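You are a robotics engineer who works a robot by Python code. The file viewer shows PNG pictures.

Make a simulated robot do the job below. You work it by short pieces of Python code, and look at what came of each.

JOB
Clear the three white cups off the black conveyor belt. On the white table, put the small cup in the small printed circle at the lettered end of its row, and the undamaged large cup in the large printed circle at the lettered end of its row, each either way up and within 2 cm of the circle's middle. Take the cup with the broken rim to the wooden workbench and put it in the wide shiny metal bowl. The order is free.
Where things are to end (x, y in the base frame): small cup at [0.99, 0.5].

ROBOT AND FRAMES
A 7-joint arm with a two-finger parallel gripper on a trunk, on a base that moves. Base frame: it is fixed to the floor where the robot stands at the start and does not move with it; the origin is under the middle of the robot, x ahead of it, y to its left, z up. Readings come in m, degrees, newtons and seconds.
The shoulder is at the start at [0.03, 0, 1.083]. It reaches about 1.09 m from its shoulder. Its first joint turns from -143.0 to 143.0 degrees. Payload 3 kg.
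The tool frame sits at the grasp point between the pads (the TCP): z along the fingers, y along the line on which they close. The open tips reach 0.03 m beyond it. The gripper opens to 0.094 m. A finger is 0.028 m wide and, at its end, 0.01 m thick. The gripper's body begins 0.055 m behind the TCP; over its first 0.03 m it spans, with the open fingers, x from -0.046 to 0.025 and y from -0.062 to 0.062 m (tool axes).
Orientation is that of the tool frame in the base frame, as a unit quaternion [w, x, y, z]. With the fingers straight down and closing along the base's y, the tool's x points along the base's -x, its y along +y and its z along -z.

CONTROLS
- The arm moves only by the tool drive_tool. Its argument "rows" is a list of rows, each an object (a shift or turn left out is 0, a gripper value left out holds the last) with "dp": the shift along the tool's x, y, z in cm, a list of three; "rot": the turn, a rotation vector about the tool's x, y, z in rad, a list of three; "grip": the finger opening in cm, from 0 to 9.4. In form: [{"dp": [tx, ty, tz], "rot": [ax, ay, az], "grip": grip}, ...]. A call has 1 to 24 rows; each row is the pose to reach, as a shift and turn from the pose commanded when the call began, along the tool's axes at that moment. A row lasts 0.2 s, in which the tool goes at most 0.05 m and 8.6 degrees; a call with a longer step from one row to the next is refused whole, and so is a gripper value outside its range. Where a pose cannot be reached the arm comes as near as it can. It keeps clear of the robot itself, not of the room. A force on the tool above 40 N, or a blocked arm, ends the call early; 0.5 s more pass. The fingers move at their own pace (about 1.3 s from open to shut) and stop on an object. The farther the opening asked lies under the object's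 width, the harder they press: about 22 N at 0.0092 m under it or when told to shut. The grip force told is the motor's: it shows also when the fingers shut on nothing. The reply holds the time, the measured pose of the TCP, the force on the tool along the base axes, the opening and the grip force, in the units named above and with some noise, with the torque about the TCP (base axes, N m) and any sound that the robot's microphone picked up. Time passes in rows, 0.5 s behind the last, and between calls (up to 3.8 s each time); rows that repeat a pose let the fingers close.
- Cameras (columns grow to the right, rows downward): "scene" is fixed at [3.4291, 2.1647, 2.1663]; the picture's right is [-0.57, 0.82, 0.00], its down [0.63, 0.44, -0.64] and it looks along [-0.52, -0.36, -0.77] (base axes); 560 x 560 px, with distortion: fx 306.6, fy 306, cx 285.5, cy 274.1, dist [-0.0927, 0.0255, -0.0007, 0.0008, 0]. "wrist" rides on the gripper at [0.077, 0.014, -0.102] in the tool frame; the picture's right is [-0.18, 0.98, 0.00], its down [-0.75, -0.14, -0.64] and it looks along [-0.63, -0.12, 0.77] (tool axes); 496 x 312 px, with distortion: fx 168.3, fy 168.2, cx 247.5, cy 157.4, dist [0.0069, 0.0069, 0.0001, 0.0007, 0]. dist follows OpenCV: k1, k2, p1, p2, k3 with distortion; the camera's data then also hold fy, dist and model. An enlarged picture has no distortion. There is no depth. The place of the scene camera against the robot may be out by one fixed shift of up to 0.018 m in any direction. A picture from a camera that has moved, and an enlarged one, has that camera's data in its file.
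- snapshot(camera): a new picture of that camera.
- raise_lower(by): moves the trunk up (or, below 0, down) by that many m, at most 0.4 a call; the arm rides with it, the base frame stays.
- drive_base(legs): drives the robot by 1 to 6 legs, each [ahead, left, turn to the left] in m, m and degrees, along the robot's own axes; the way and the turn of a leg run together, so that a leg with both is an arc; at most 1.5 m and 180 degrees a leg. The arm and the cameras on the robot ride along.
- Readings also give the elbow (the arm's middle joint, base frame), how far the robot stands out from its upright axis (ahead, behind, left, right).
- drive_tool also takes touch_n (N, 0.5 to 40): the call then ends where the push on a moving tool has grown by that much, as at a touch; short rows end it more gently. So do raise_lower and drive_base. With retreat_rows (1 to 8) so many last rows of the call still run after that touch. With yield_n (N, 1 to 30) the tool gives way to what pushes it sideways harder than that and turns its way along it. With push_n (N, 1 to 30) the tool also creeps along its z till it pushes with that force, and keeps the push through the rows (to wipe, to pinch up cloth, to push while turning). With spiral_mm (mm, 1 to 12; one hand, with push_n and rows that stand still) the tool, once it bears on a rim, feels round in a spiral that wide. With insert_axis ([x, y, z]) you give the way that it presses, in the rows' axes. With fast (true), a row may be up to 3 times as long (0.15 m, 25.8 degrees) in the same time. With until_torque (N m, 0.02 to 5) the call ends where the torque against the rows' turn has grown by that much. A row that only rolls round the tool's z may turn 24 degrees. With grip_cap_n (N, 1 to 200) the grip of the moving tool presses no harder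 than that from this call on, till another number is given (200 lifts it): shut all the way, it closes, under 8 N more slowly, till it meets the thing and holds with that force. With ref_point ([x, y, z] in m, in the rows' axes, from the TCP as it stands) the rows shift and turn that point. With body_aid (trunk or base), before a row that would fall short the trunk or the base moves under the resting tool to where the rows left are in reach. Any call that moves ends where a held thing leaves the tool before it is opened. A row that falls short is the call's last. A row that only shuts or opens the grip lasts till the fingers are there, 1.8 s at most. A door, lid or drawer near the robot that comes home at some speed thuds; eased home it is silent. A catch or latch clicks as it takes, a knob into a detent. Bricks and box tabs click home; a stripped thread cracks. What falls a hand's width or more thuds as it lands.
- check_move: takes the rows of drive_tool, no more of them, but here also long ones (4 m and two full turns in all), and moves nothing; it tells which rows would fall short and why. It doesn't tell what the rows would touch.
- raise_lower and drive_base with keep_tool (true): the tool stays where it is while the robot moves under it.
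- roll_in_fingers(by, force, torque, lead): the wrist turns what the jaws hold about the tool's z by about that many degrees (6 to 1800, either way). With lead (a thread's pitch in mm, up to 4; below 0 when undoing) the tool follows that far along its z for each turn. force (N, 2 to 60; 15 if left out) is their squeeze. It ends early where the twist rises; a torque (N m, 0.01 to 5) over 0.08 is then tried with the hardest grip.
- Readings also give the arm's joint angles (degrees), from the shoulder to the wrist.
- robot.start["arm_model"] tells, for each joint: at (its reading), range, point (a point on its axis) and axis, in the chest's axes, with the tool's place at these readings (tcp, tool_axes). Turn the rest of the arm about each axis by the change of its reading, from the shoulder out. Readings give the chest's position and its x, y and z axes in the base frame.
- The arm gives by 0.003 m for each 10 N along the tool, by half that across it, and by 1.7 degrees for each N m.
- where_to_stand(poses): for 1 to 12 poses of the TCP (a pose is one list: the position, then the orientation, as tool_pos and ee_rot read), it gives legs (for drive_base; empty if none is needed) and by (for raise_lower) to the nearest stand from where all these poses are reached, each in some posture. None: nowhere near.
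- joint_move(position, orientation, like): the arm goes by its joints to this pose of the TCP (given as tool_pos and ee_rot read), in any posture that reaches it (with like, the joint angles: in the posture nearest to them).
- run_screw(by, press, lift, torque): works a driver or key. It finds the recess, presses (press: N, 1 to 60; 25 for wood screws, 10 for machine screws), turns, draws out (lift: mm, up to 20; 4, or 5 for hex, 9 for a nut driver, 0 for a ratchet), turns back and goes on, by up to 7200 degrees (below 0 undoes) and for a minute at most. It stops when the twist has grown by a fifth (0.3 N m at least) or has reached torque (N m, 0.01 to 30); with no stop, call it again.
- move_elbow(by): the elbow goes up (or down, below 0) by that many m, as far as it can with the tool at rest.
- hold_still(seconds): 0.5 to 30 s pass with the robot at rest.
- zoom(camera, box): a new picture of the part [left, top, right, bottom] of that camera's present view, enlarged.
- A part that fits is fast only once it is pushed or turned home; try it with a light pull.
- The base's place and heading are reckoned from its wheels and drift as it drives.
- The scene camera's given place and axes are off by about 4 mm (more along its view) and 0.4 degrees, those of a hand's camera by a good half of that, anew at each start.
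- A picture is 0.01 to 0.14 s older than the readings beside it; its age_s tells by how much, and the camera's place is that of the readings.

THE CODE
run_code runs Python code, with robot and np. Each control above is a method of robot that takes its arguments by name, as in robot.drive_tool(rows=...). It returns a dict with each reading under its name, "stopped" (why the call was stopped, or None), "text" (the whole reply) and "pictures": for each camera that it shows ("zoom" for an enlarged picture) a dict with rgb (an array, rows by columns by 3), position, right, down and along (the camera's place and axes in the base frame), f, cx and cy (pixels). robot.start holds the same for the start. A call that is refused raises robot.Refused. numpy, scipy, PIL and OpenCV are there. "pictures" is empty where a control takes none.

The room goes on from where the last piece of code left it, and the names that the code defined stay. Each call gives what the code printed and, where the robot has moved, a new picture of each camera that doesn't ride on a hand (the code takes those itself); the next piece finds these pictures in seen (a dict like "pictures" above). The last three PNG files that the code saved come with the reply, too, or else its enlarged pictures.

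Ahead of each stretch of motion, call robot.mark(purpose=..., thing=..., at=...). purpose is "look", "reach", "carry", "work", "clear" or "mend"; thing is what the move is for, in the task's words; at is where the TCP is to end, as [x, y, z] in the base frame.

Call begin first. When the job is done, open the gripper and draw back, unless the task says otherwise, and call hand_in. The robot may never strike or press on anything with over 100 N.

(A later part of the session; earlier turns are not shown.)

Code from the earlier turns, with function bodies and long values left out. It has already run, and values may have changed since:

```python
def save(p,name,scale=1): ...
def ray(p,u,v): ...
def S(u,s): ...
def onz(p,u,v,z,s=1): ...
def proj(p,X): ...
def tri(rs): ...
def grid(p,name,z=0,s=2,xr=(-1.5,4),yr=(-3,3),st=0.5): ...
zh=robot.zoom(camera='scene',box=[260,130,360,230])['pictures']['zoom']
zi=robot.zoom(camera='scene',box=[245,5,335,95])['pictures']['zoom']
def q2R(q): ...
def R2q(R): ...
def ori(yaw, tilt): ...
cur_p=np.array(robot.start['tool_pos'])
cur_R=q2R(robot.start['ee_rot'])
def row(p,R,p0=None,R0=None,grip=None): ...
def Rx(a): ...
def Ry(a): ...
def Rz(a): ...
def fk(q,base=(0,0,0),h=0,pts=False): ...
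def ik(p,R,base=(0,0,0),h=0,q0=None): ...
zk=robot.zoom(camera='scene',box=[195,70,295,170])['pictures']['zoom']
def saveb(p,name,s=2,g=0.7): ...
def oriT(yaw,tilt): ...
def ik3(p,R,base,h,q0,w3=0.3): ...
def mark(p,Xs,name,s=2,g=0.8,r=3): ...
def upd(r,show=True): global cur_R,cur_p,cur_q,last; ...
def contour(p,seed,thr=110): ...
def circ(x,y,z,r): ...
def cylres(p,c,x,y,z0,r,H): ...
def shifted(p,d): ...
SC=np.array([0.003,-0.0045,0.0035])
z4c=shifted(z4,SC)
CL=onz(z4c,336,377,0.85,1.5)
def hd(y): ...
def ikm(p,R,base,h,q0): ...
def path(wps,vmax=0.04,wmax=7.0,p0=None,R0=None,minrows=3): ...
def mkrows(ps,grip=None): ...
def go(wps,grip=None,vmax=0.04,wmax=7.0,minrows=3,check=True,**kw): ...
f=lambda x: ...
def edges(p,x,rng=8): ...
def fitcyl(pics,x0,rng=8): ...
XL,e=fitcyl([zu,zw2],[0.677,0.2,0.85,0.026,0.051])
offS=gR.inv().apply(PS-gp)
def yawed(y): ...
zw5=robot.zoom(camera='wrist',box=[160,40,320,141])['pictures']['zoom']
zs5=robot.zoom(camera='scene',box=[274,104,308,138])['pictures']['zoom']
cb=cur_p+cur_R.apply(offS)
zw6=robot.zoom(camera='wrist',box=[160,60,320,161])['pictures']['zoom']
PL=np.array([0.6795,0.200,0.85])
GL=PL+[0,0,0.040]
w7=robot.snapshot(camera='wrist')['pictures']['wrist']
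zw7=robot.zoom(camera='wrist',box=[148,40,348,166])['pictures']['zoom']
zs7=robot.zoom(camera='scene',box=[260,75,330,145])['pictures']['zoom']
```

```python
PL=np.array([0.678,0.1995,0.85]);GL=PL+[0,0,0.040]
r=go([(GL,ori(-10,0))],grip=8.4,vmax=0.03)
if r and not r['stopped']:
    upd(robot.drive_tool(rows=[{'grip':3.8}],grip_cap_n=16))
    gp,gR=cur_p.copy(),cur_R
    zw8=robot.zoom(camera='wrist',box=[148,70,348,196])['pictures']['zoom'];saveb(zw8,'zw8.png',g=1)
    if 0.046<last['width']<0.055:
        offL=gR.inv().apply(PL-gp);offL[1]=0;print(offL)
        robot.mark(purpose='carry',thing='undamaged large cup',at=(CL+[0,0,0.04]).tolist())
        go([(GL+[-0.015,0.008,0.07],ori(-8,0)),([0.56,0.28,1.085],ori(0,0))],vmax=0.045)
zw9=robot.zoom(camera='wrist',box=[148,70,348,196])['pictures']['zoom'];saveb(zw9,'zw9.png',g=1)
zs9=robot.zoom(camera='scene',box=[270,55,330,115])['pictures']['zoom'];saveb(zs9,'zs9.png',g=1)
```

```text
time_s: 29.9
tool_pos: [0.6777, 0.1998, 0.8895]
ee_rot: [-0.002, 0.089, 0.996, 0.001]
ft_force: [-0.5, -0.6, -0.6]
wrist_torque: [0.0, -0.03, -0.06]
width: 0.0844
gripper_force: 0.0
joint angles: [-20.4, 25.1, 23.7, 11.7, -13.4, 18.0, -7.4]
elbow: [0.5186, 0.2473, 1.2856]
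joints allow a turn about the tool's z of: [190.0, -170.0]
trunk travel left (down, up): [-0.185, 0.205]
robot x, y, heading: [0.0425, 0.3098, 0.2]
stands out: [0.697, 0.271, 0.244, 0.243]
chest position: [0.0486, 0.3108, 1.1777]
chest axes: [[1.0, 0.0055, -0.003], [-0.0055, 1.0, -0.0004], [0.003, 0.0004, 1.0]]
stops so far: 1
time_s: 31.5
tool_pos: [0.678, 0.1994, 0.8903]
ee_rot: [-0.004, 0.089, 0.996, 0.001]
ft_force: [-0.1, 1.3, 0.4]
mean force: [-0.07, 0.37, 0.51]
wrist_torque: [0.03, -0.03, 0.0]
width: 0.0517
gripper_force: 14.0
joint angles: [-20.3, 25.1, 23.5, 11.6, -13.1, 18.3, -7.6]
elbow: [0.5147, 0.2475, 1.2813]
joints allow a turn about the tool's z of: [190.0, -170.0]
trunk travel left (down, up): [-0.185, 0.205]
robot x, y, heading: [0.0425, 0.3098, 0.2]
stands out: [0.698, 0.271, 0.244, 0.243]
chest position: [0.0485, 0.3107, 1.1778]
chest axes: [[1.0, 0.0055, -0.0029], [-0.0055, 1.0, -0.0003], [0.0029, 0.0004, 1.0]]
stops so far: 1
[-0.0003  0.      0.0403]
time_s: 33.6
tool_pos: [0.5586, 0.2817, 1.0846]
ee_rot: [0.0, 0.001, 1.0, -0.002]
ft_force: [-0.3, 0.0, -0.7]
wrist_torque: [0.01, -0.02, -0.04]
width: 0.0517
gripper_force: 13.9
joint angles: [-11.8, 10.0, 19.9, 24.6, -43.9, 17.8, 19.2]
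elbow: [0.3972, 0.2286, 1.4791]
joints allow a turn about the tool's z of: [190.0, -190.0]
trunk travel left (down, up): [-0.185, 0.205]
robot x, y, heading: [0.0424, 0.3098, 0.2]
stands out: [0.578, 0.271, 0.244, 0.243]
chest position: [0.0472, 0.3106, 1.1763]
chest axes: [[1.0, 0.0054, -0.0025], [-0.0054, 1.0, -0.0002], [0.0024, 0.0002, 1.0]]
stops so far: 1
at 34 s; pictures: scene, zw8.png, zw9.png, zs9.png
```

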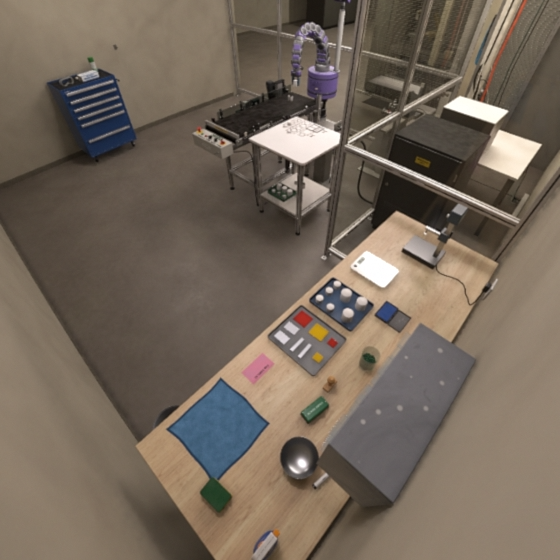

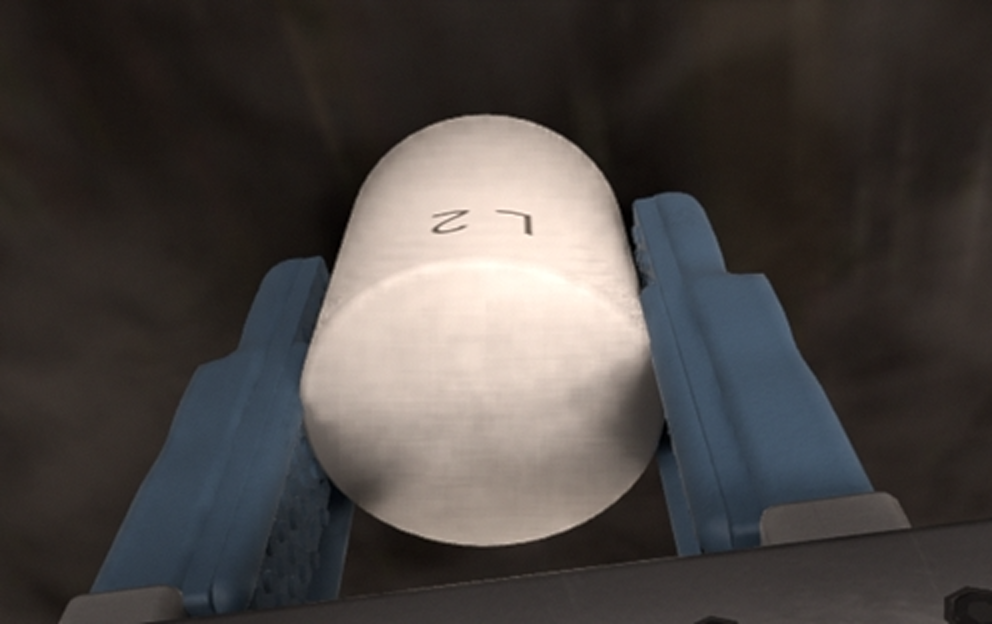

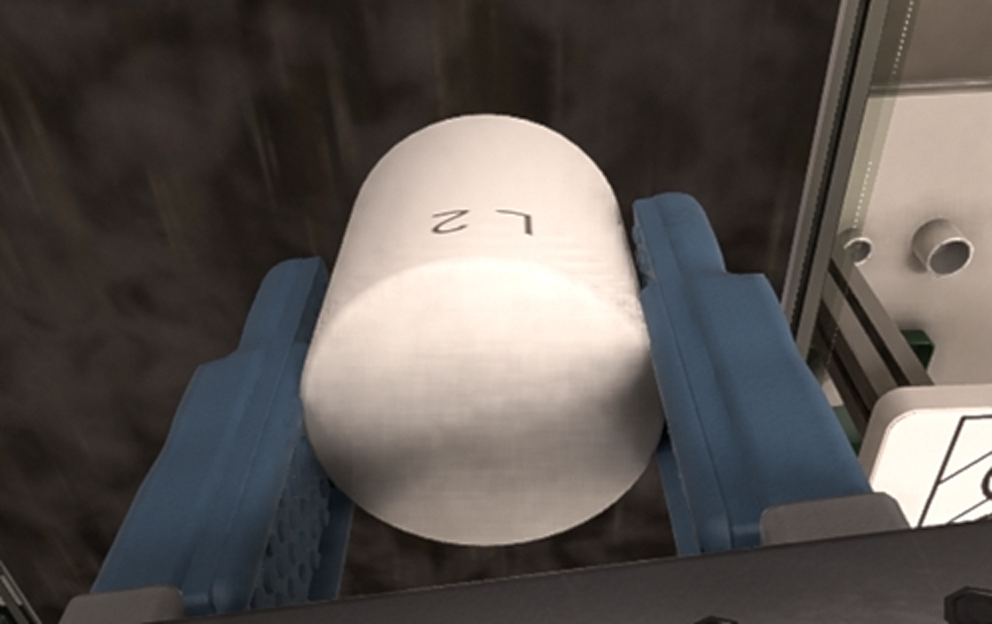

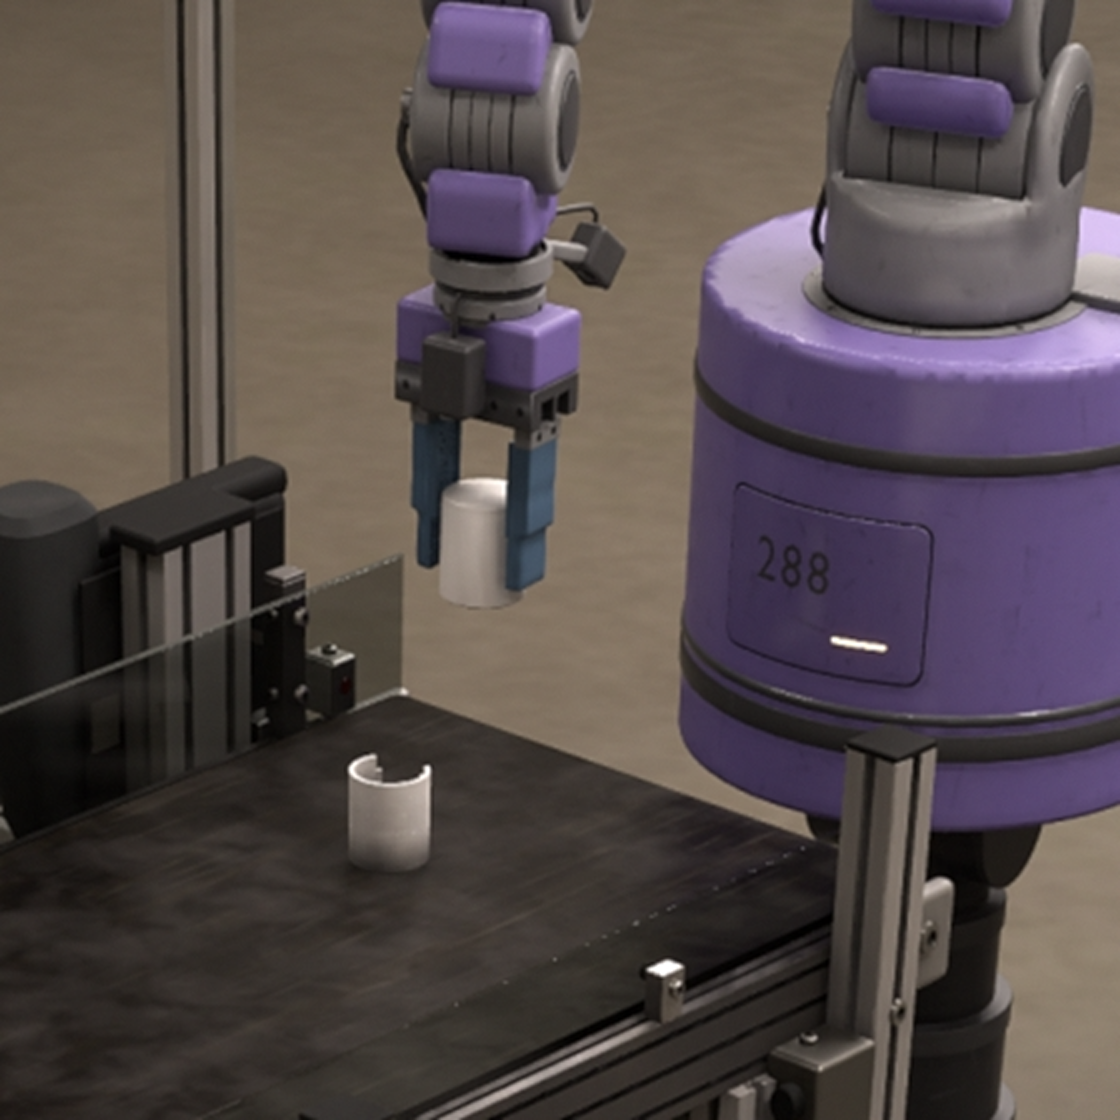

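```python
CA=-7.7
def uv(u,v): return (Rz(np.radians(CA))@np.array([u,v,0]))[:2]
def touv(p): return (Rz(np.radians(-CA))@np.array([p[0],p[1],0]))[:2]
def leg(a,b):
    th=np.radians(b[2]-a[2]);d=Rz(-np.radians(a[2])-th/2)@np.array([b[0]-a[0],b[1]-a[1],0])
    k=1 if abs(th)<1e-6 else (th/2)/np.sin(th/2)
    return [float(d[0]*k),float(d[1]*k),float(b[2]-a[2])]
def legs(a,wps):
    out=[]
    for b in wps: out.append(leg(a,b));a=b
    return out
a=last['robot x, y, heading']
L=legs(a,[(*uv(-0.03,-0.42),0.2),(*uv(1.42,-0.48),0.2),(*uv(2.12,0.18),90)]);print(L)
upd(robot.drive_base(legs=L))
zs10=robot.zoom(camera='scene',box=[50,20,350,320])['pictures']['zoom']
b=last['robot x, y, heading']
mark(shifted(zs10,SC),np.vstack([circ(b[0],b[1],1.08,0.172)[::3],circ(*(cur_p+cur_R.apply(offL)),0.026)[::9],circ(b[0],b[1],0,0.3)[::3]]),'zs10.png',r=2)
```

```text
[[-0.1309231387258775, -0.7215407471513533, 0.0], [1.427992048933319, -0.25872515954816117, 0.0], [1.0534933408819542, -0.17600484288693005, 89.8]]
time_s: 49.4
tool_pos: [2.105, 0.4311, 1.0857]
ee_rot: [-0.003, 0.725, -0.689, 0.001]
ft_force: [0.6, -0.4, -0.5]
wrist_torque: [0.0, 0.0, -0.01]
width: 0.0518
gripper_force: 14.0
joint angles: [-11.7, 10.0, 19.9, 24.7, -43.9, 17.8, 19.3]
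elbow: [2.1631, 0.2758, 1.4796]
trunk travel left (down, up): [-0.184, 0.206]
robot x, y, heading: [2.103, -0.0826, 93.2]
stands out: [0.577, 0.293, 0.261, 0.259]
chest position: [2.1023, -0.0819, 1.1766]
chest axes: [[-0.0583, 0.9983, -0.002], [-0.9983, -0.0583, 0.0001], [0.0, 0.002, 1.0]]
stops so far: 1
cut short: leg 3
at 49 s; pictures: scene, zs10.png
```

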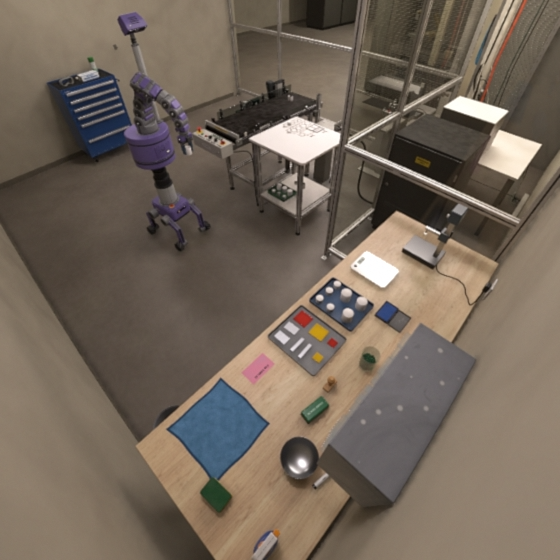

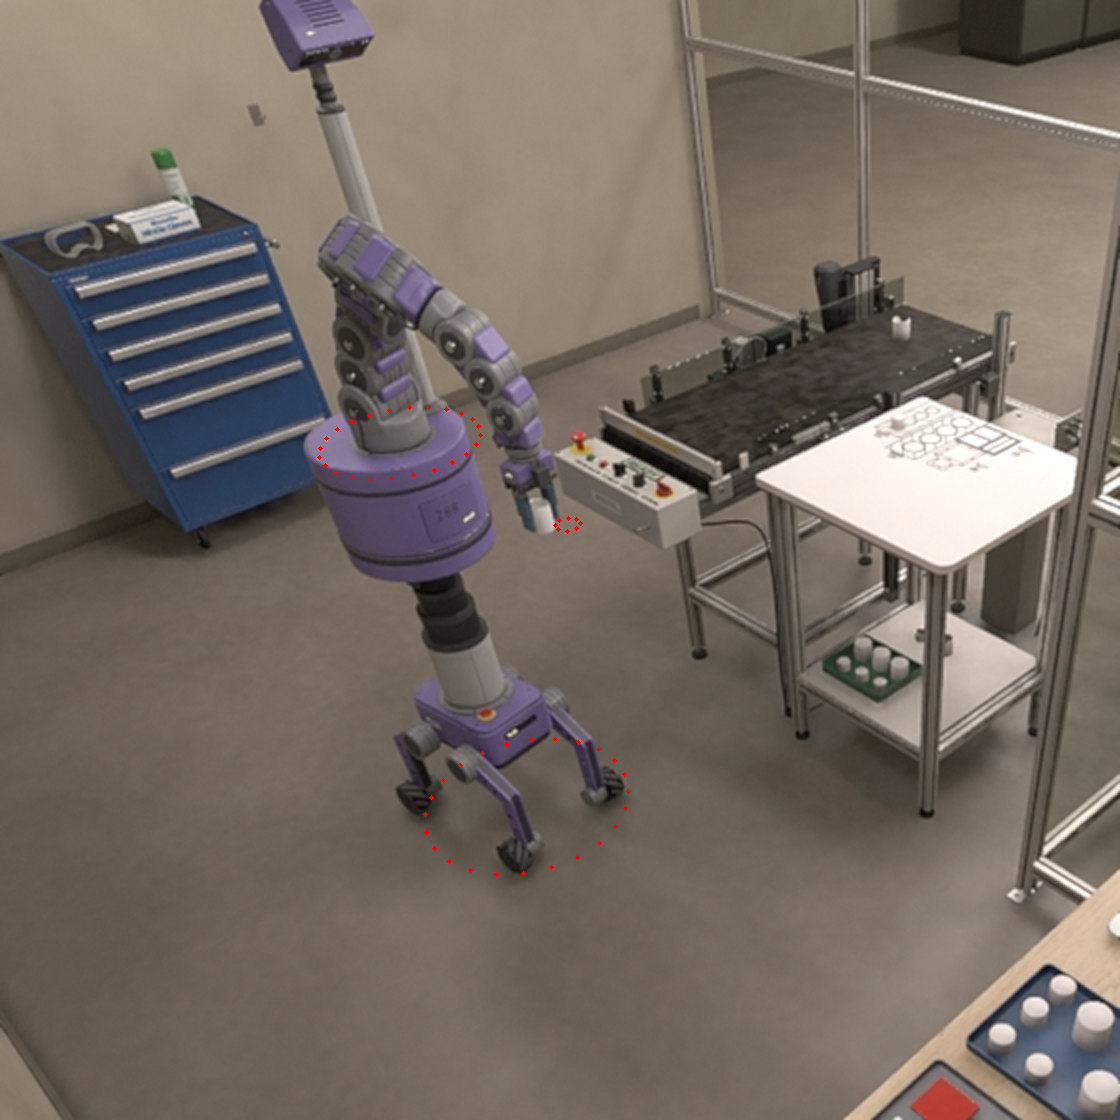

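```python
zs11=shifted(robot.zoom(camera='scene',box=[170,128,204,162])['pictures']['zoom'],SC)
zs12=shifted(robot.zoom(camera='scene',box=[115,105,185,175])['pictures']['zoom'],SC)
w11=robot.snapshot(camera='wrist')['pictures']['wrist']
saveb(zs11,'zs11.png');saveb(zs12,'zs12.png');saveb(w11,'w11.png')
```

```text
at 49 s; pictures: zs11.png, zs12.png, w11.png
```

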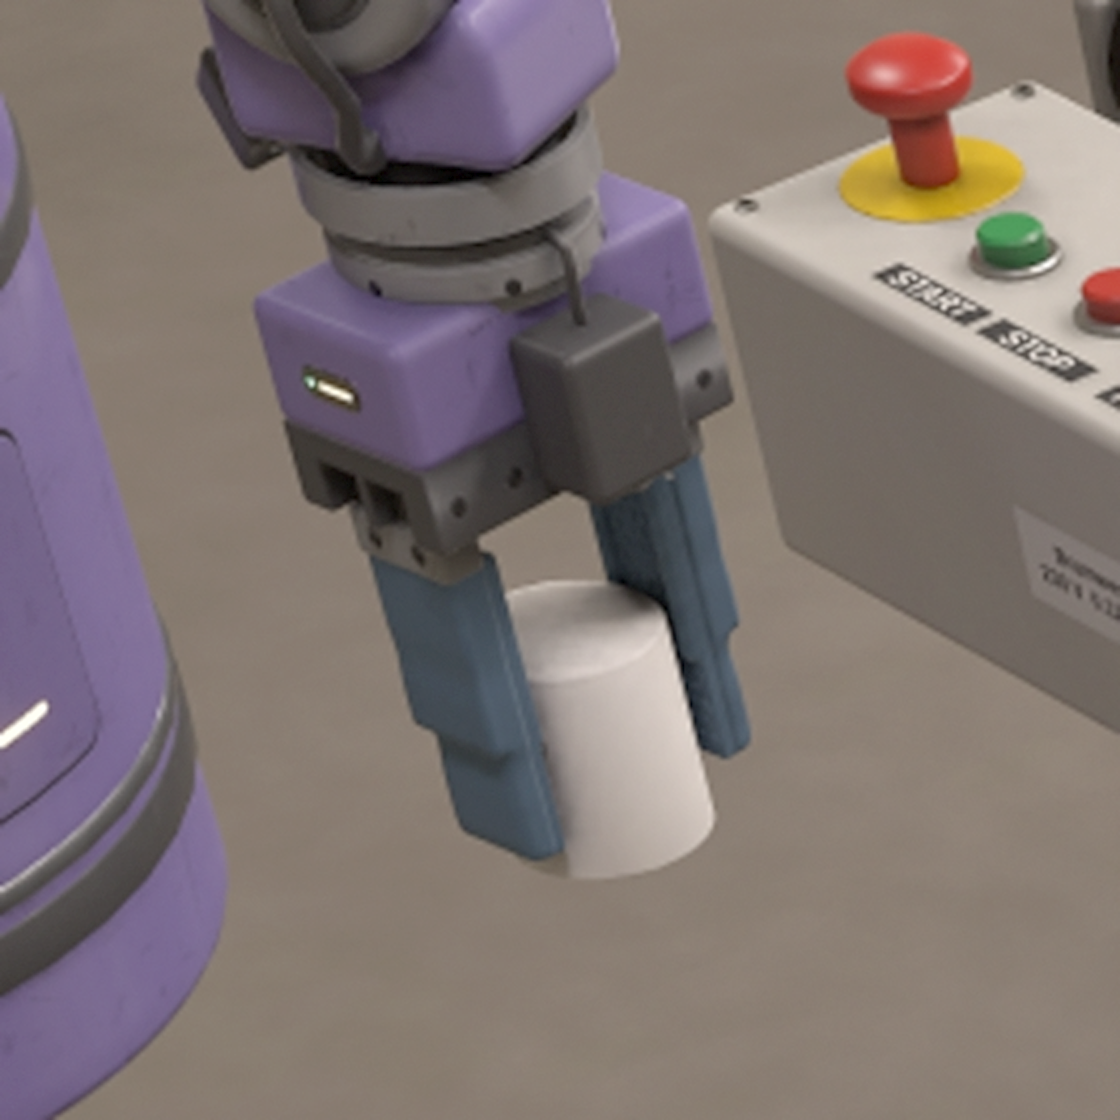

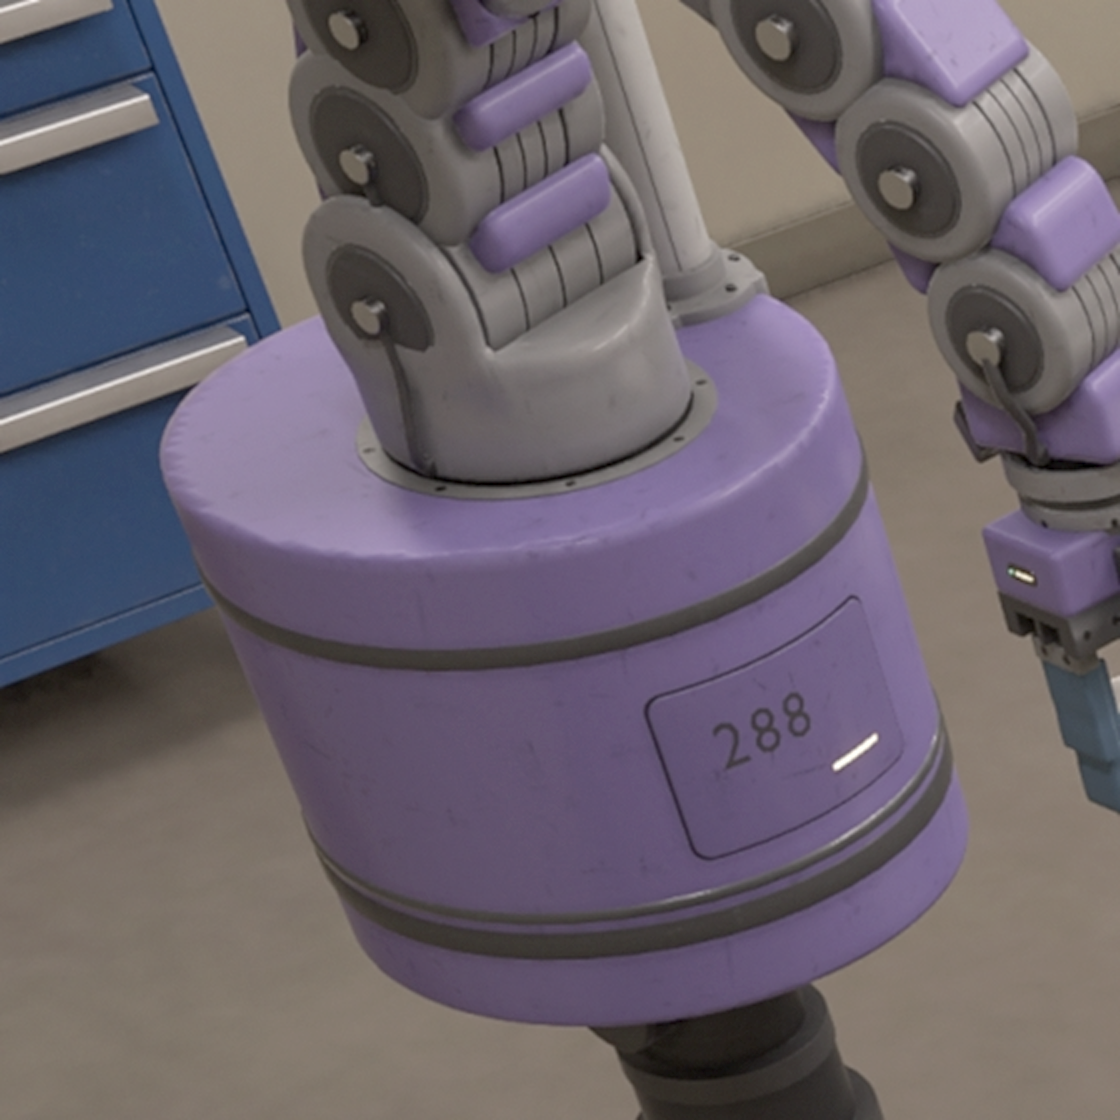

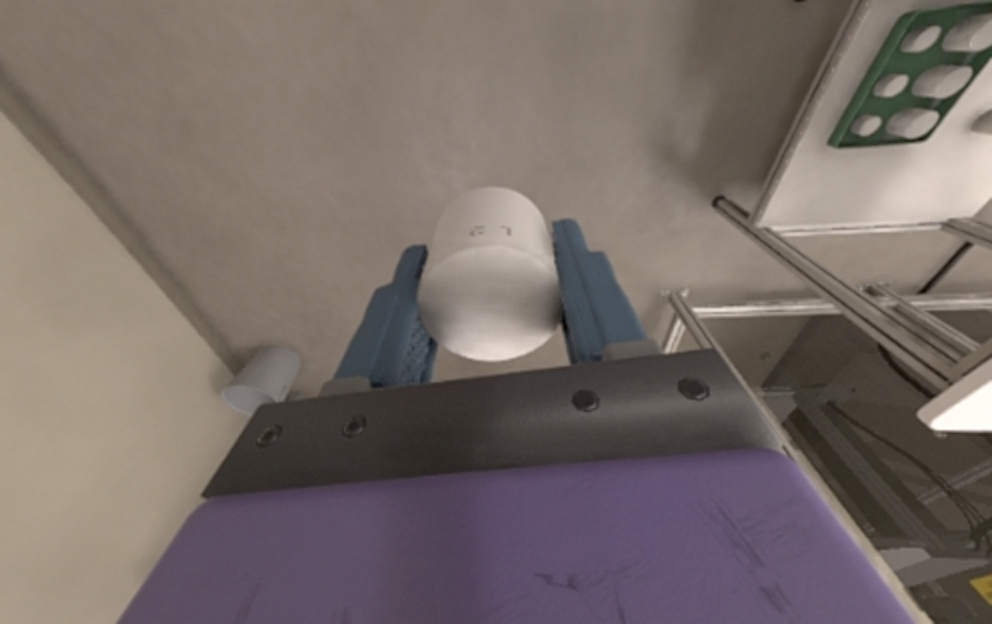

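```python
for z in (1.075,1.083,1.09): print(z,onz(shifted(zi,SC),680,757,z,2),onz(shifted(zs9,SC),950,290,z+0.01,2))
def truepose(cupT,shT):
    b=last['robot x, y, heading'];ax=np.array(last['chest axes']);sh=np.array(last['chest position'])+0.0277*ax[0]-0.0841*ax[2]
    dth=np.arctan2(*(cupT-shT)[1::-1])-np.arctan2(*(cur_p-sh)[1::-1]);dth=(dth+np.pi)%(2*np.pi)-np.pi
    print('len',np.linalg.norm((cupT-shT)[:2]),np.linalg.norm((cur_p-sh)[:2]),'dth',np.degrees(dth))
    p=(cupT+shT)/2+Rz(dth)@(np.array([b[0],b[1],0])-(cur_p+sh)/2)
    return np.array([p[0],p[1],b[2]+np.degrees(dth)])
T=truepose(onz(zs11,583,630,1.097,2),onz(zs12,537,415,1.093,2));print(T,touv(T))
zkc=shifted(zk,SC)
for z in (0.8,0.82,0.84): print(z,'panel',touv(onz(zkc,320,878,z,2)),touv(onz(zkc,437,822,z,2)),touv(onz(zkc,10,712,z,2)),'hook',touv(onz(zkc,247,940,z-0.045,2)))
print('legs',touv(onz(shifted(zh,SC),32,915,0.01,2)),touv(onz(shifted(zs10,SC),927,812,0.01,2)),'circle',touv(CL))
def arcpts(a,l,n=30):
    p=np.array(a,float);out=[p.copy()]
    for i in range(n):
        d=Rz(np.radians(p[2]+l[2]/n/2))@np.array([l[0],l[1],0])/n;p=p+[d[0],d[1],l[2]/n];out.append(p.copy())
    return np.array(out)
goal=(*uv(1.665,0.84),172.3)
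l=leg(T,goal);print(l);A=arcpts(T,l)
print('panel',min(np.linalg.norm(A[:,:2]-uv(1.65,0.50),axis=1)),'tblcorner',min(np.linalg.norm(A[:,:2]-uv(1.37,0.56),axis=1)))
Hh=A[:,:2]+0.58*np.stack([np.cos(np.radians(A[:,2])),np.sin(np.radians(A[:,2]))],1);print('hand-post',min(np.linalg.norm(Hh-[1.58,1.33],axis=1)))
```

```text
1.075 [ 0.0132 -0.013   1.075 ] [0.0635 0.3066 1.085 ]
1.083 [0.0382 0.0029 1.083 ] [0.0883 0.3203 1.093 ]
1.09 [0.06   0.0168 1.09  ] [0.1101 0.3323 1.1   ]
len 0.49153165163421175 0.48553446352662977 dth -2.7581935701911022
[ 2.1171 -0.1079 90.4418] [2.1125 0.1767]
0.8 panel [1.59   0.4109] [1.458  0.4109] [ 1.5884 -0.0332] hook [1.6511 0.3749]
0.82 panel [1.6123 0.4428] [1.4821 0.4428] [1.6107 0.0053] hook [1.6717 0.4064]
0.84 panel [1.6345 0.4748] [1.5063 0.4748] [1.6329 0.0437] hook [1.6924 0.4378]
legs [1.3177 0.5961] [1.3184 1.123 ] circle [0.9676 0.7362]
[0.8424740261940207, -0.22678705172798785, 81.8581935701911]
panel 0.32273449369768886 tblcorner 0.40673721130241136
hand-post 0.5601491918450678
at 49 s; pictures: none, as the robot has not moved
```

```python
T=T-[0.004,0.003,0]
goal=(*uv(1.67,0.83),172.3)
upd(robot.drive_base(legs=[leg(T,goal)]))
zs13=shifted(robot.zoom(camera='scene',box=[190,70,370,250])['pictures']['zoom'],SC)
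w13=robot.snapshot(camera='wrist')['pictures']['wrist']
zw13=robot.zoom(camera='wrist',box=[130,80,320,200])['pictures']['zoom']
saveb(zs13,'zs13.png');saveb(w13,'w13.png',g=1);saveb(zw13,'zw13.png',g=1)
```

```text
time_s: 53.9
tool_pos: [1.2149, 0.6621, 1.0858]
ee_rot: [-0.003, 1.0, -0.031, -0.001]
ft_force: [-1.1, 0.3, -0.3]
wrist_torque: [0.02, -0.01, 0.0]
width: 0.0518
gripper_force: 14.5
joint angles: [-11.6, 10.0, 19.8, 24.7, -43.9, 17.8, 19.3]
elbow: [1.3774, 0.7043, 1.4782]
trunk travel left (down, up): [-0.184, 0.206]
robot x, y, heading: [1.7307, 0.6012, 177.0]
stands out: [0.577, 0.29, 0.256, 0.264]
chest position: [1.7254, 0.6036, 1.176]
chest axes: [[-0.9987, 0.0513, -0.0022], [-0.0513, -0.9987, 0.0002], [-0.0022, 0.0003, 1.0]]
stops so far: 1
cut short: leg 1
at 54 s; pictures: scene, zs13.png, w13.png, zw13.png
```

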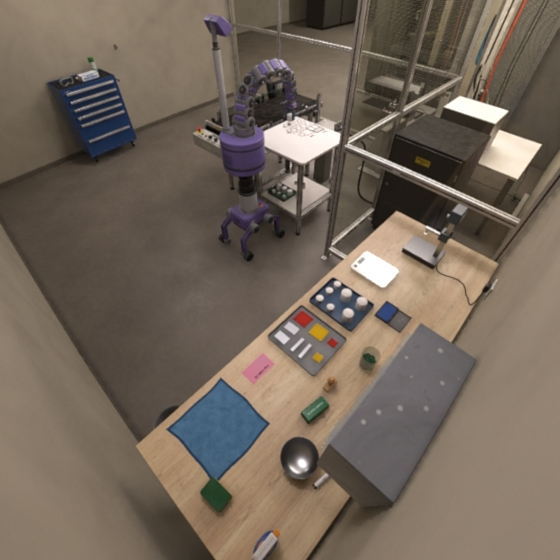

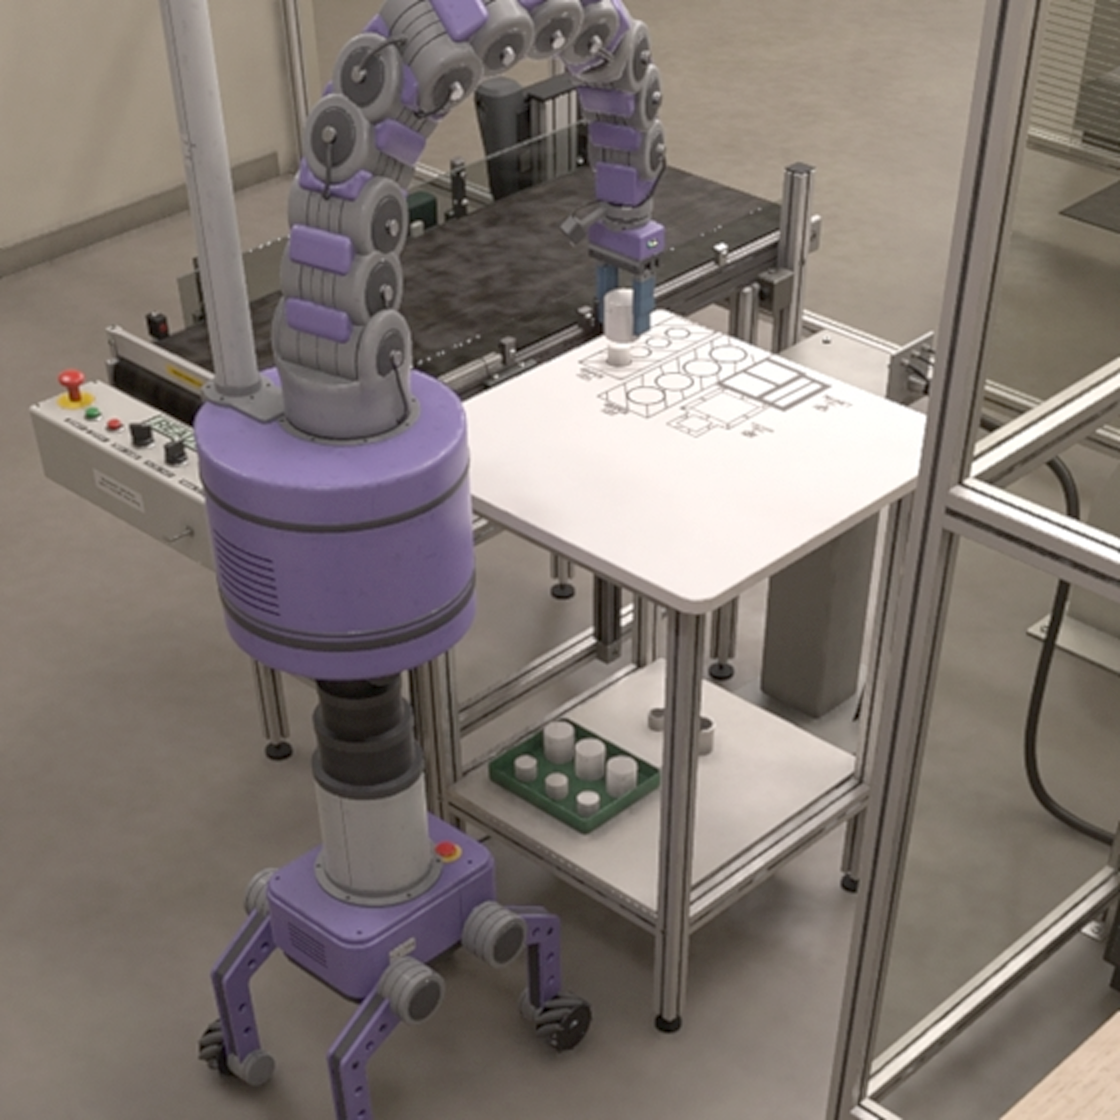

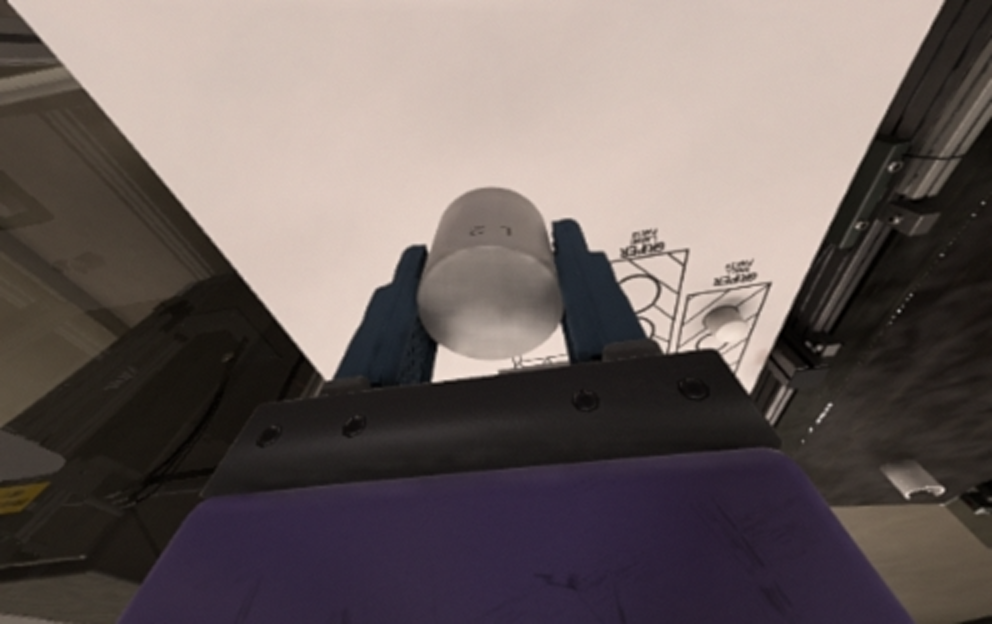

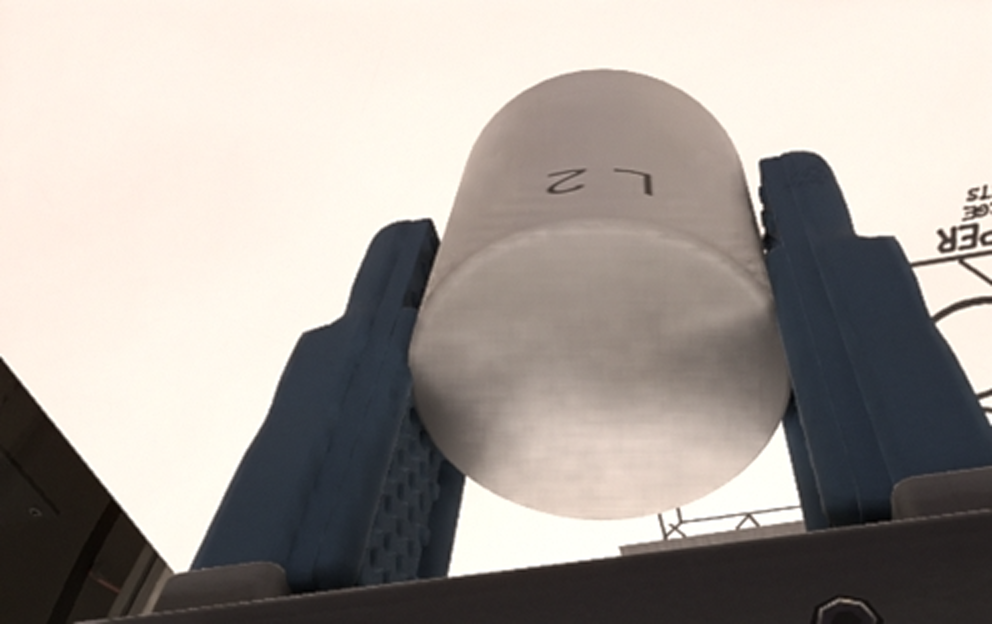

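```python
zw14=robot.zoom(camera='wrist',box=[292,108,402,178])['pictures']['zoom'];saveb(zw14,'zw14.png',g=1)
A_=np.array([onz(w13,u,v,0.85,2) for u,v in ((688,250),(771,283),(687,295),(637,295))])
B_=np.array([onz(z4c,u,v,0.85,1.5) for u,v in ((205,380),(155,289),(271,335),(336,377))])
def rigid(A,B):
    a=A[:,:2]-A[:,:2].mean(0);b=B[:,:2]-B[:,:2].mean(0);th=np.arctan2((a[:,0]*b[:,1]-a[:,1]*b[:,0]).sum(),(a*b).sum())
    t=B.mean(0)-Rz(th)@A.mean(0);return th,t,np.linalg.norm(A@Rz(th).T+t-B,axis=1)
th,t,e=rigid(A_,B_);print(np.degrees(th),t,e)
CLo=Rz(-th)@(CL-t);print(CLo,A_[-1]);b=last['robot x, y, heading'];T=Rz(th)@np.array([b[0],b[1],0])+t;T[2]=b[2]+np.degrees(th);print(T,touv(T),np.hypot(*(CLo[:2]-b[:2])))
mark(zw14,circ(*CLo,0.029)[::3],'zw14.png',r=2,g=1)
```

```text
-4.866806302920336 [0.0091 0.1506 0.    ] [0.0014 0.0018 0.0025 0.0014]
[1.0065 0.5367 0.85  ] [1.0062 0.5353 0.85  ]
[  1.7846   0.6028 172.1332] [1.6877 0.8365] 0.7270823617651746
at 54 s; pictures: zw14.png
```

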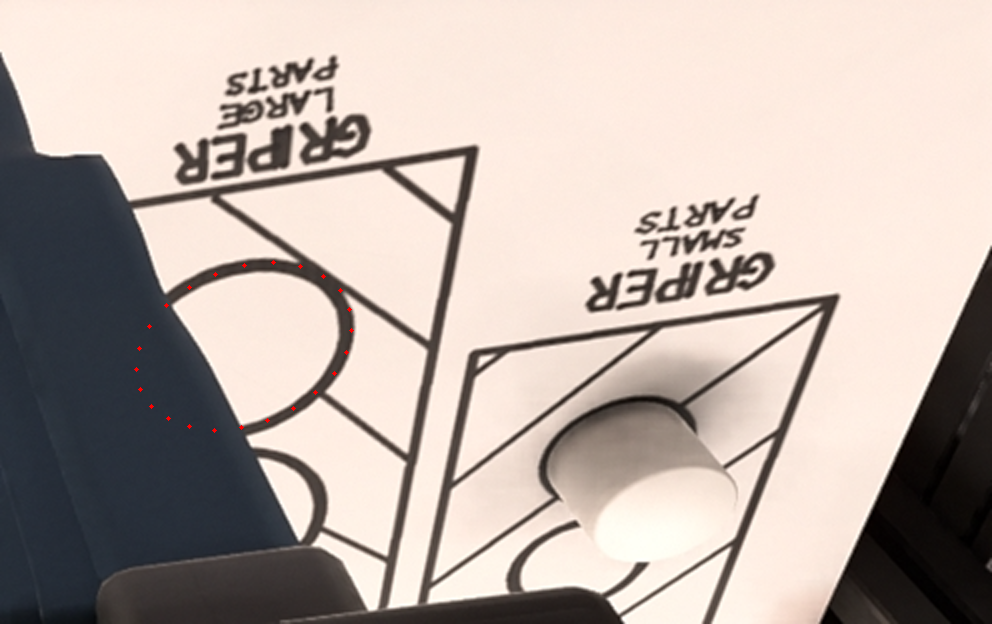

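```python
TPL=CLo+[0,0,0.0403]
robot.mark(purpose='carry',thing='undamaged large cup',at=TPL.tolist())
r=go([(TPL+[0.035,0.02,0.085],ori(181,0)),(TPL+[0,0,0.022],ori(182,0))],vmax=0.04)
zw15=robot.zoom(camera='wrist',box=[168,55,328,156])['pictures']['zoom']
zs15=robot.zoom(camera='scene',box=[276,108,310,142])['pictures']['zoom']
cb=cur_p+cur_R.apply(offL);print('cup base',cb)
mark(zw15,np.vstack([circ(cb[0],cb[1],0.85,0.029),circ(*cb,0.026)])[::3],'zw15.png',r=2,g=1);saveb(zs15,'zs15.png',g=1)
```

```text
time_s: 57.0
tool_pos: [1.0053, 0.537, 0.912]
ee_rot: [0.001, 1.0, 0.017, 0.001]
ft_force: [0.3, 0.0, 0.0]
wrist_torque: [-0.01, -0.01, 0.0]
width: 0.0518
gripper_force: 14.2
joint angles: [-31.1, 30.2, 15.5, 3.1, 0.5, 25.7, -4.9]
elbow: [1.2178, 0.5265, 1.2427]
joints allow a turn about the tool's z of: [180.0, -180.0]
trunk travel left (down, up): [-0.184, 0.206]
robot x, y, heading: [1.7311, 0.6012, 176.9]
stands out: [0.771, 0.29, 0.256, 0.264]
chest position: [1.7232, 0.6022, 1.1752]
chest axes: [[-0.9987, 0.0518, -0.0034], [-0.0518, -0.9987, -0.0016], [-0.0035, -0.0015, 1.0]]
stops so far: 1
cup base [1.0051 0.5369 0.8717]
at 57 s; pictures: scene, zw15.png, zs15.png
```

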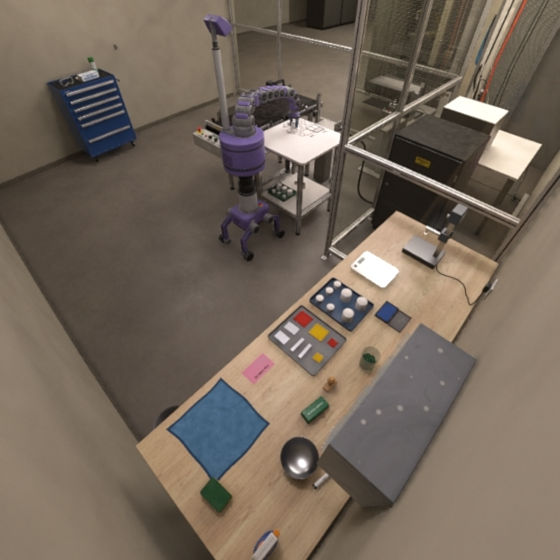

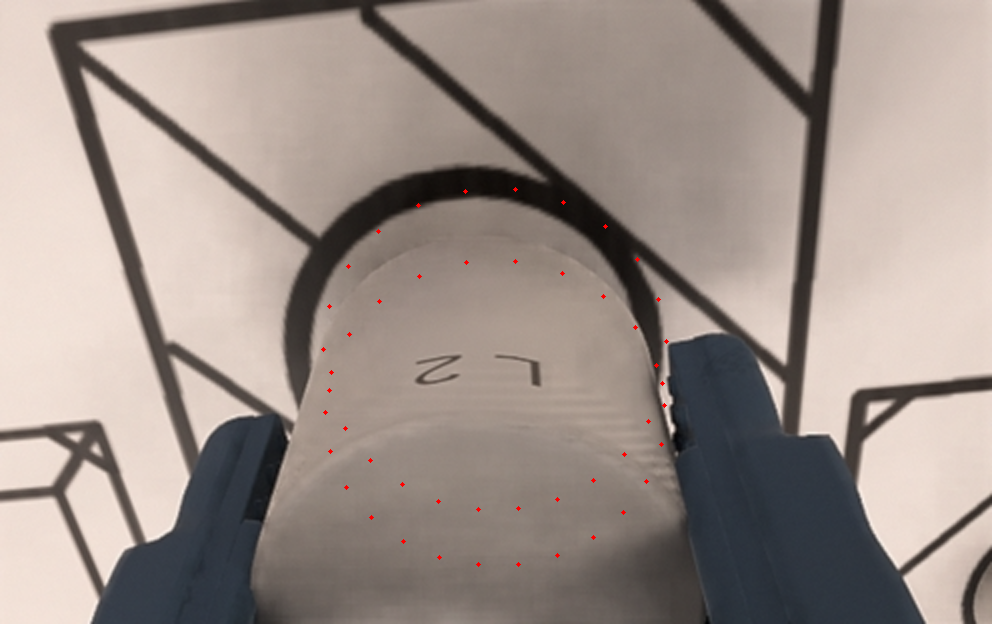

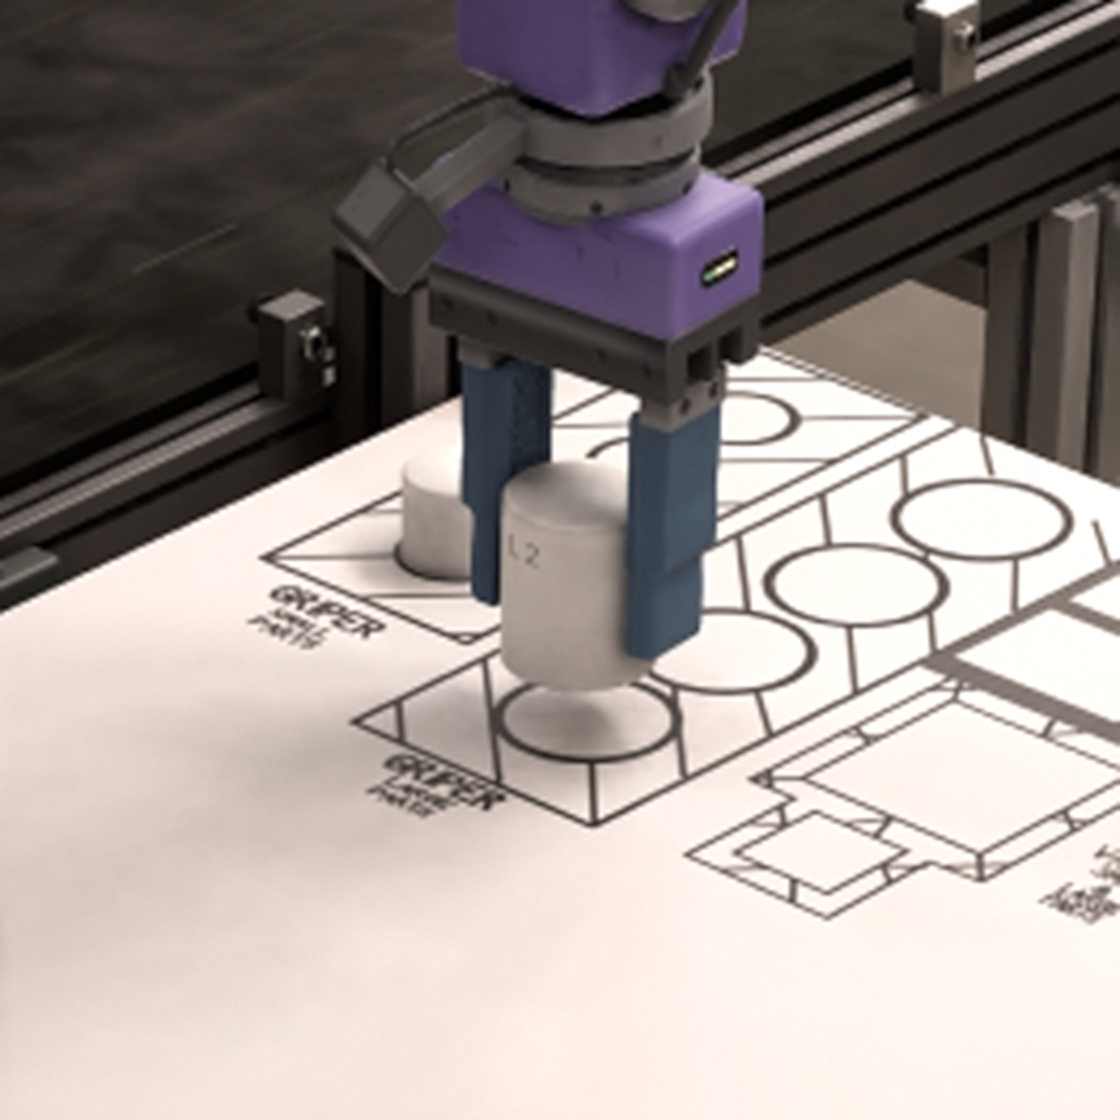

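```python
r=go([(cur_p+[0,0.0025,-0.013],cur_R),(cur_p+[0,0.0027,-0.026],cur_R)],vmax=0.0045,touch_n=2.5)
zw16=robot.zoom(camera='wrist',box=[168,70,328,171])['pictures']['zoom'];saveb(zw16,'zw16.png',g=1)
zs16=robot.zoom(camera='scene',box=[276,108,310,142])['pictures']['zoom'];saveb(zs16,'zs16.png',g=1)
```

```text
time_s: 59.1
tool_pos: [1.0047, 0.5388, 0.8908]
ee_rot: [0.001, 1.0, 0.017, 0.001]
ft_force: [-0.3, 0.1, -0.7]
wrist_torque: [0.01, -0.01, -0.01]
width: 0.0518
gripper_force: 13.6
joint angles: [-30.2, 31.2, 14.9, 2.7, 2.0, 25.4, -5.0]
elbow: [1.2144, 0.5298, 1.2252]
joints allow a turn about the tool's z of: [170.0, -180.0]
trunk travel left (down, up): [-0.184, 0.206]
robot x, y, heading: [1.7311, 0.6012, 176.9]
stands out: [0.772, 0.29, 0.256, 0.264]
chest position: [1.7233, 0.6022, 1.1752]
chest axes: [[-0.9987, 0.0518, -0.0034], [-0.0518, -0.9987, -0.0016], [-0.0034, -0.0014, 1.0]]
stops so far: 1
stopped in row 8: the force on the tool changed by as much as was asked; the commanded pose now lies on the row's line, as far along as the tool got
at 59 s; pictures: scene, zw16.png, zs16.png
```

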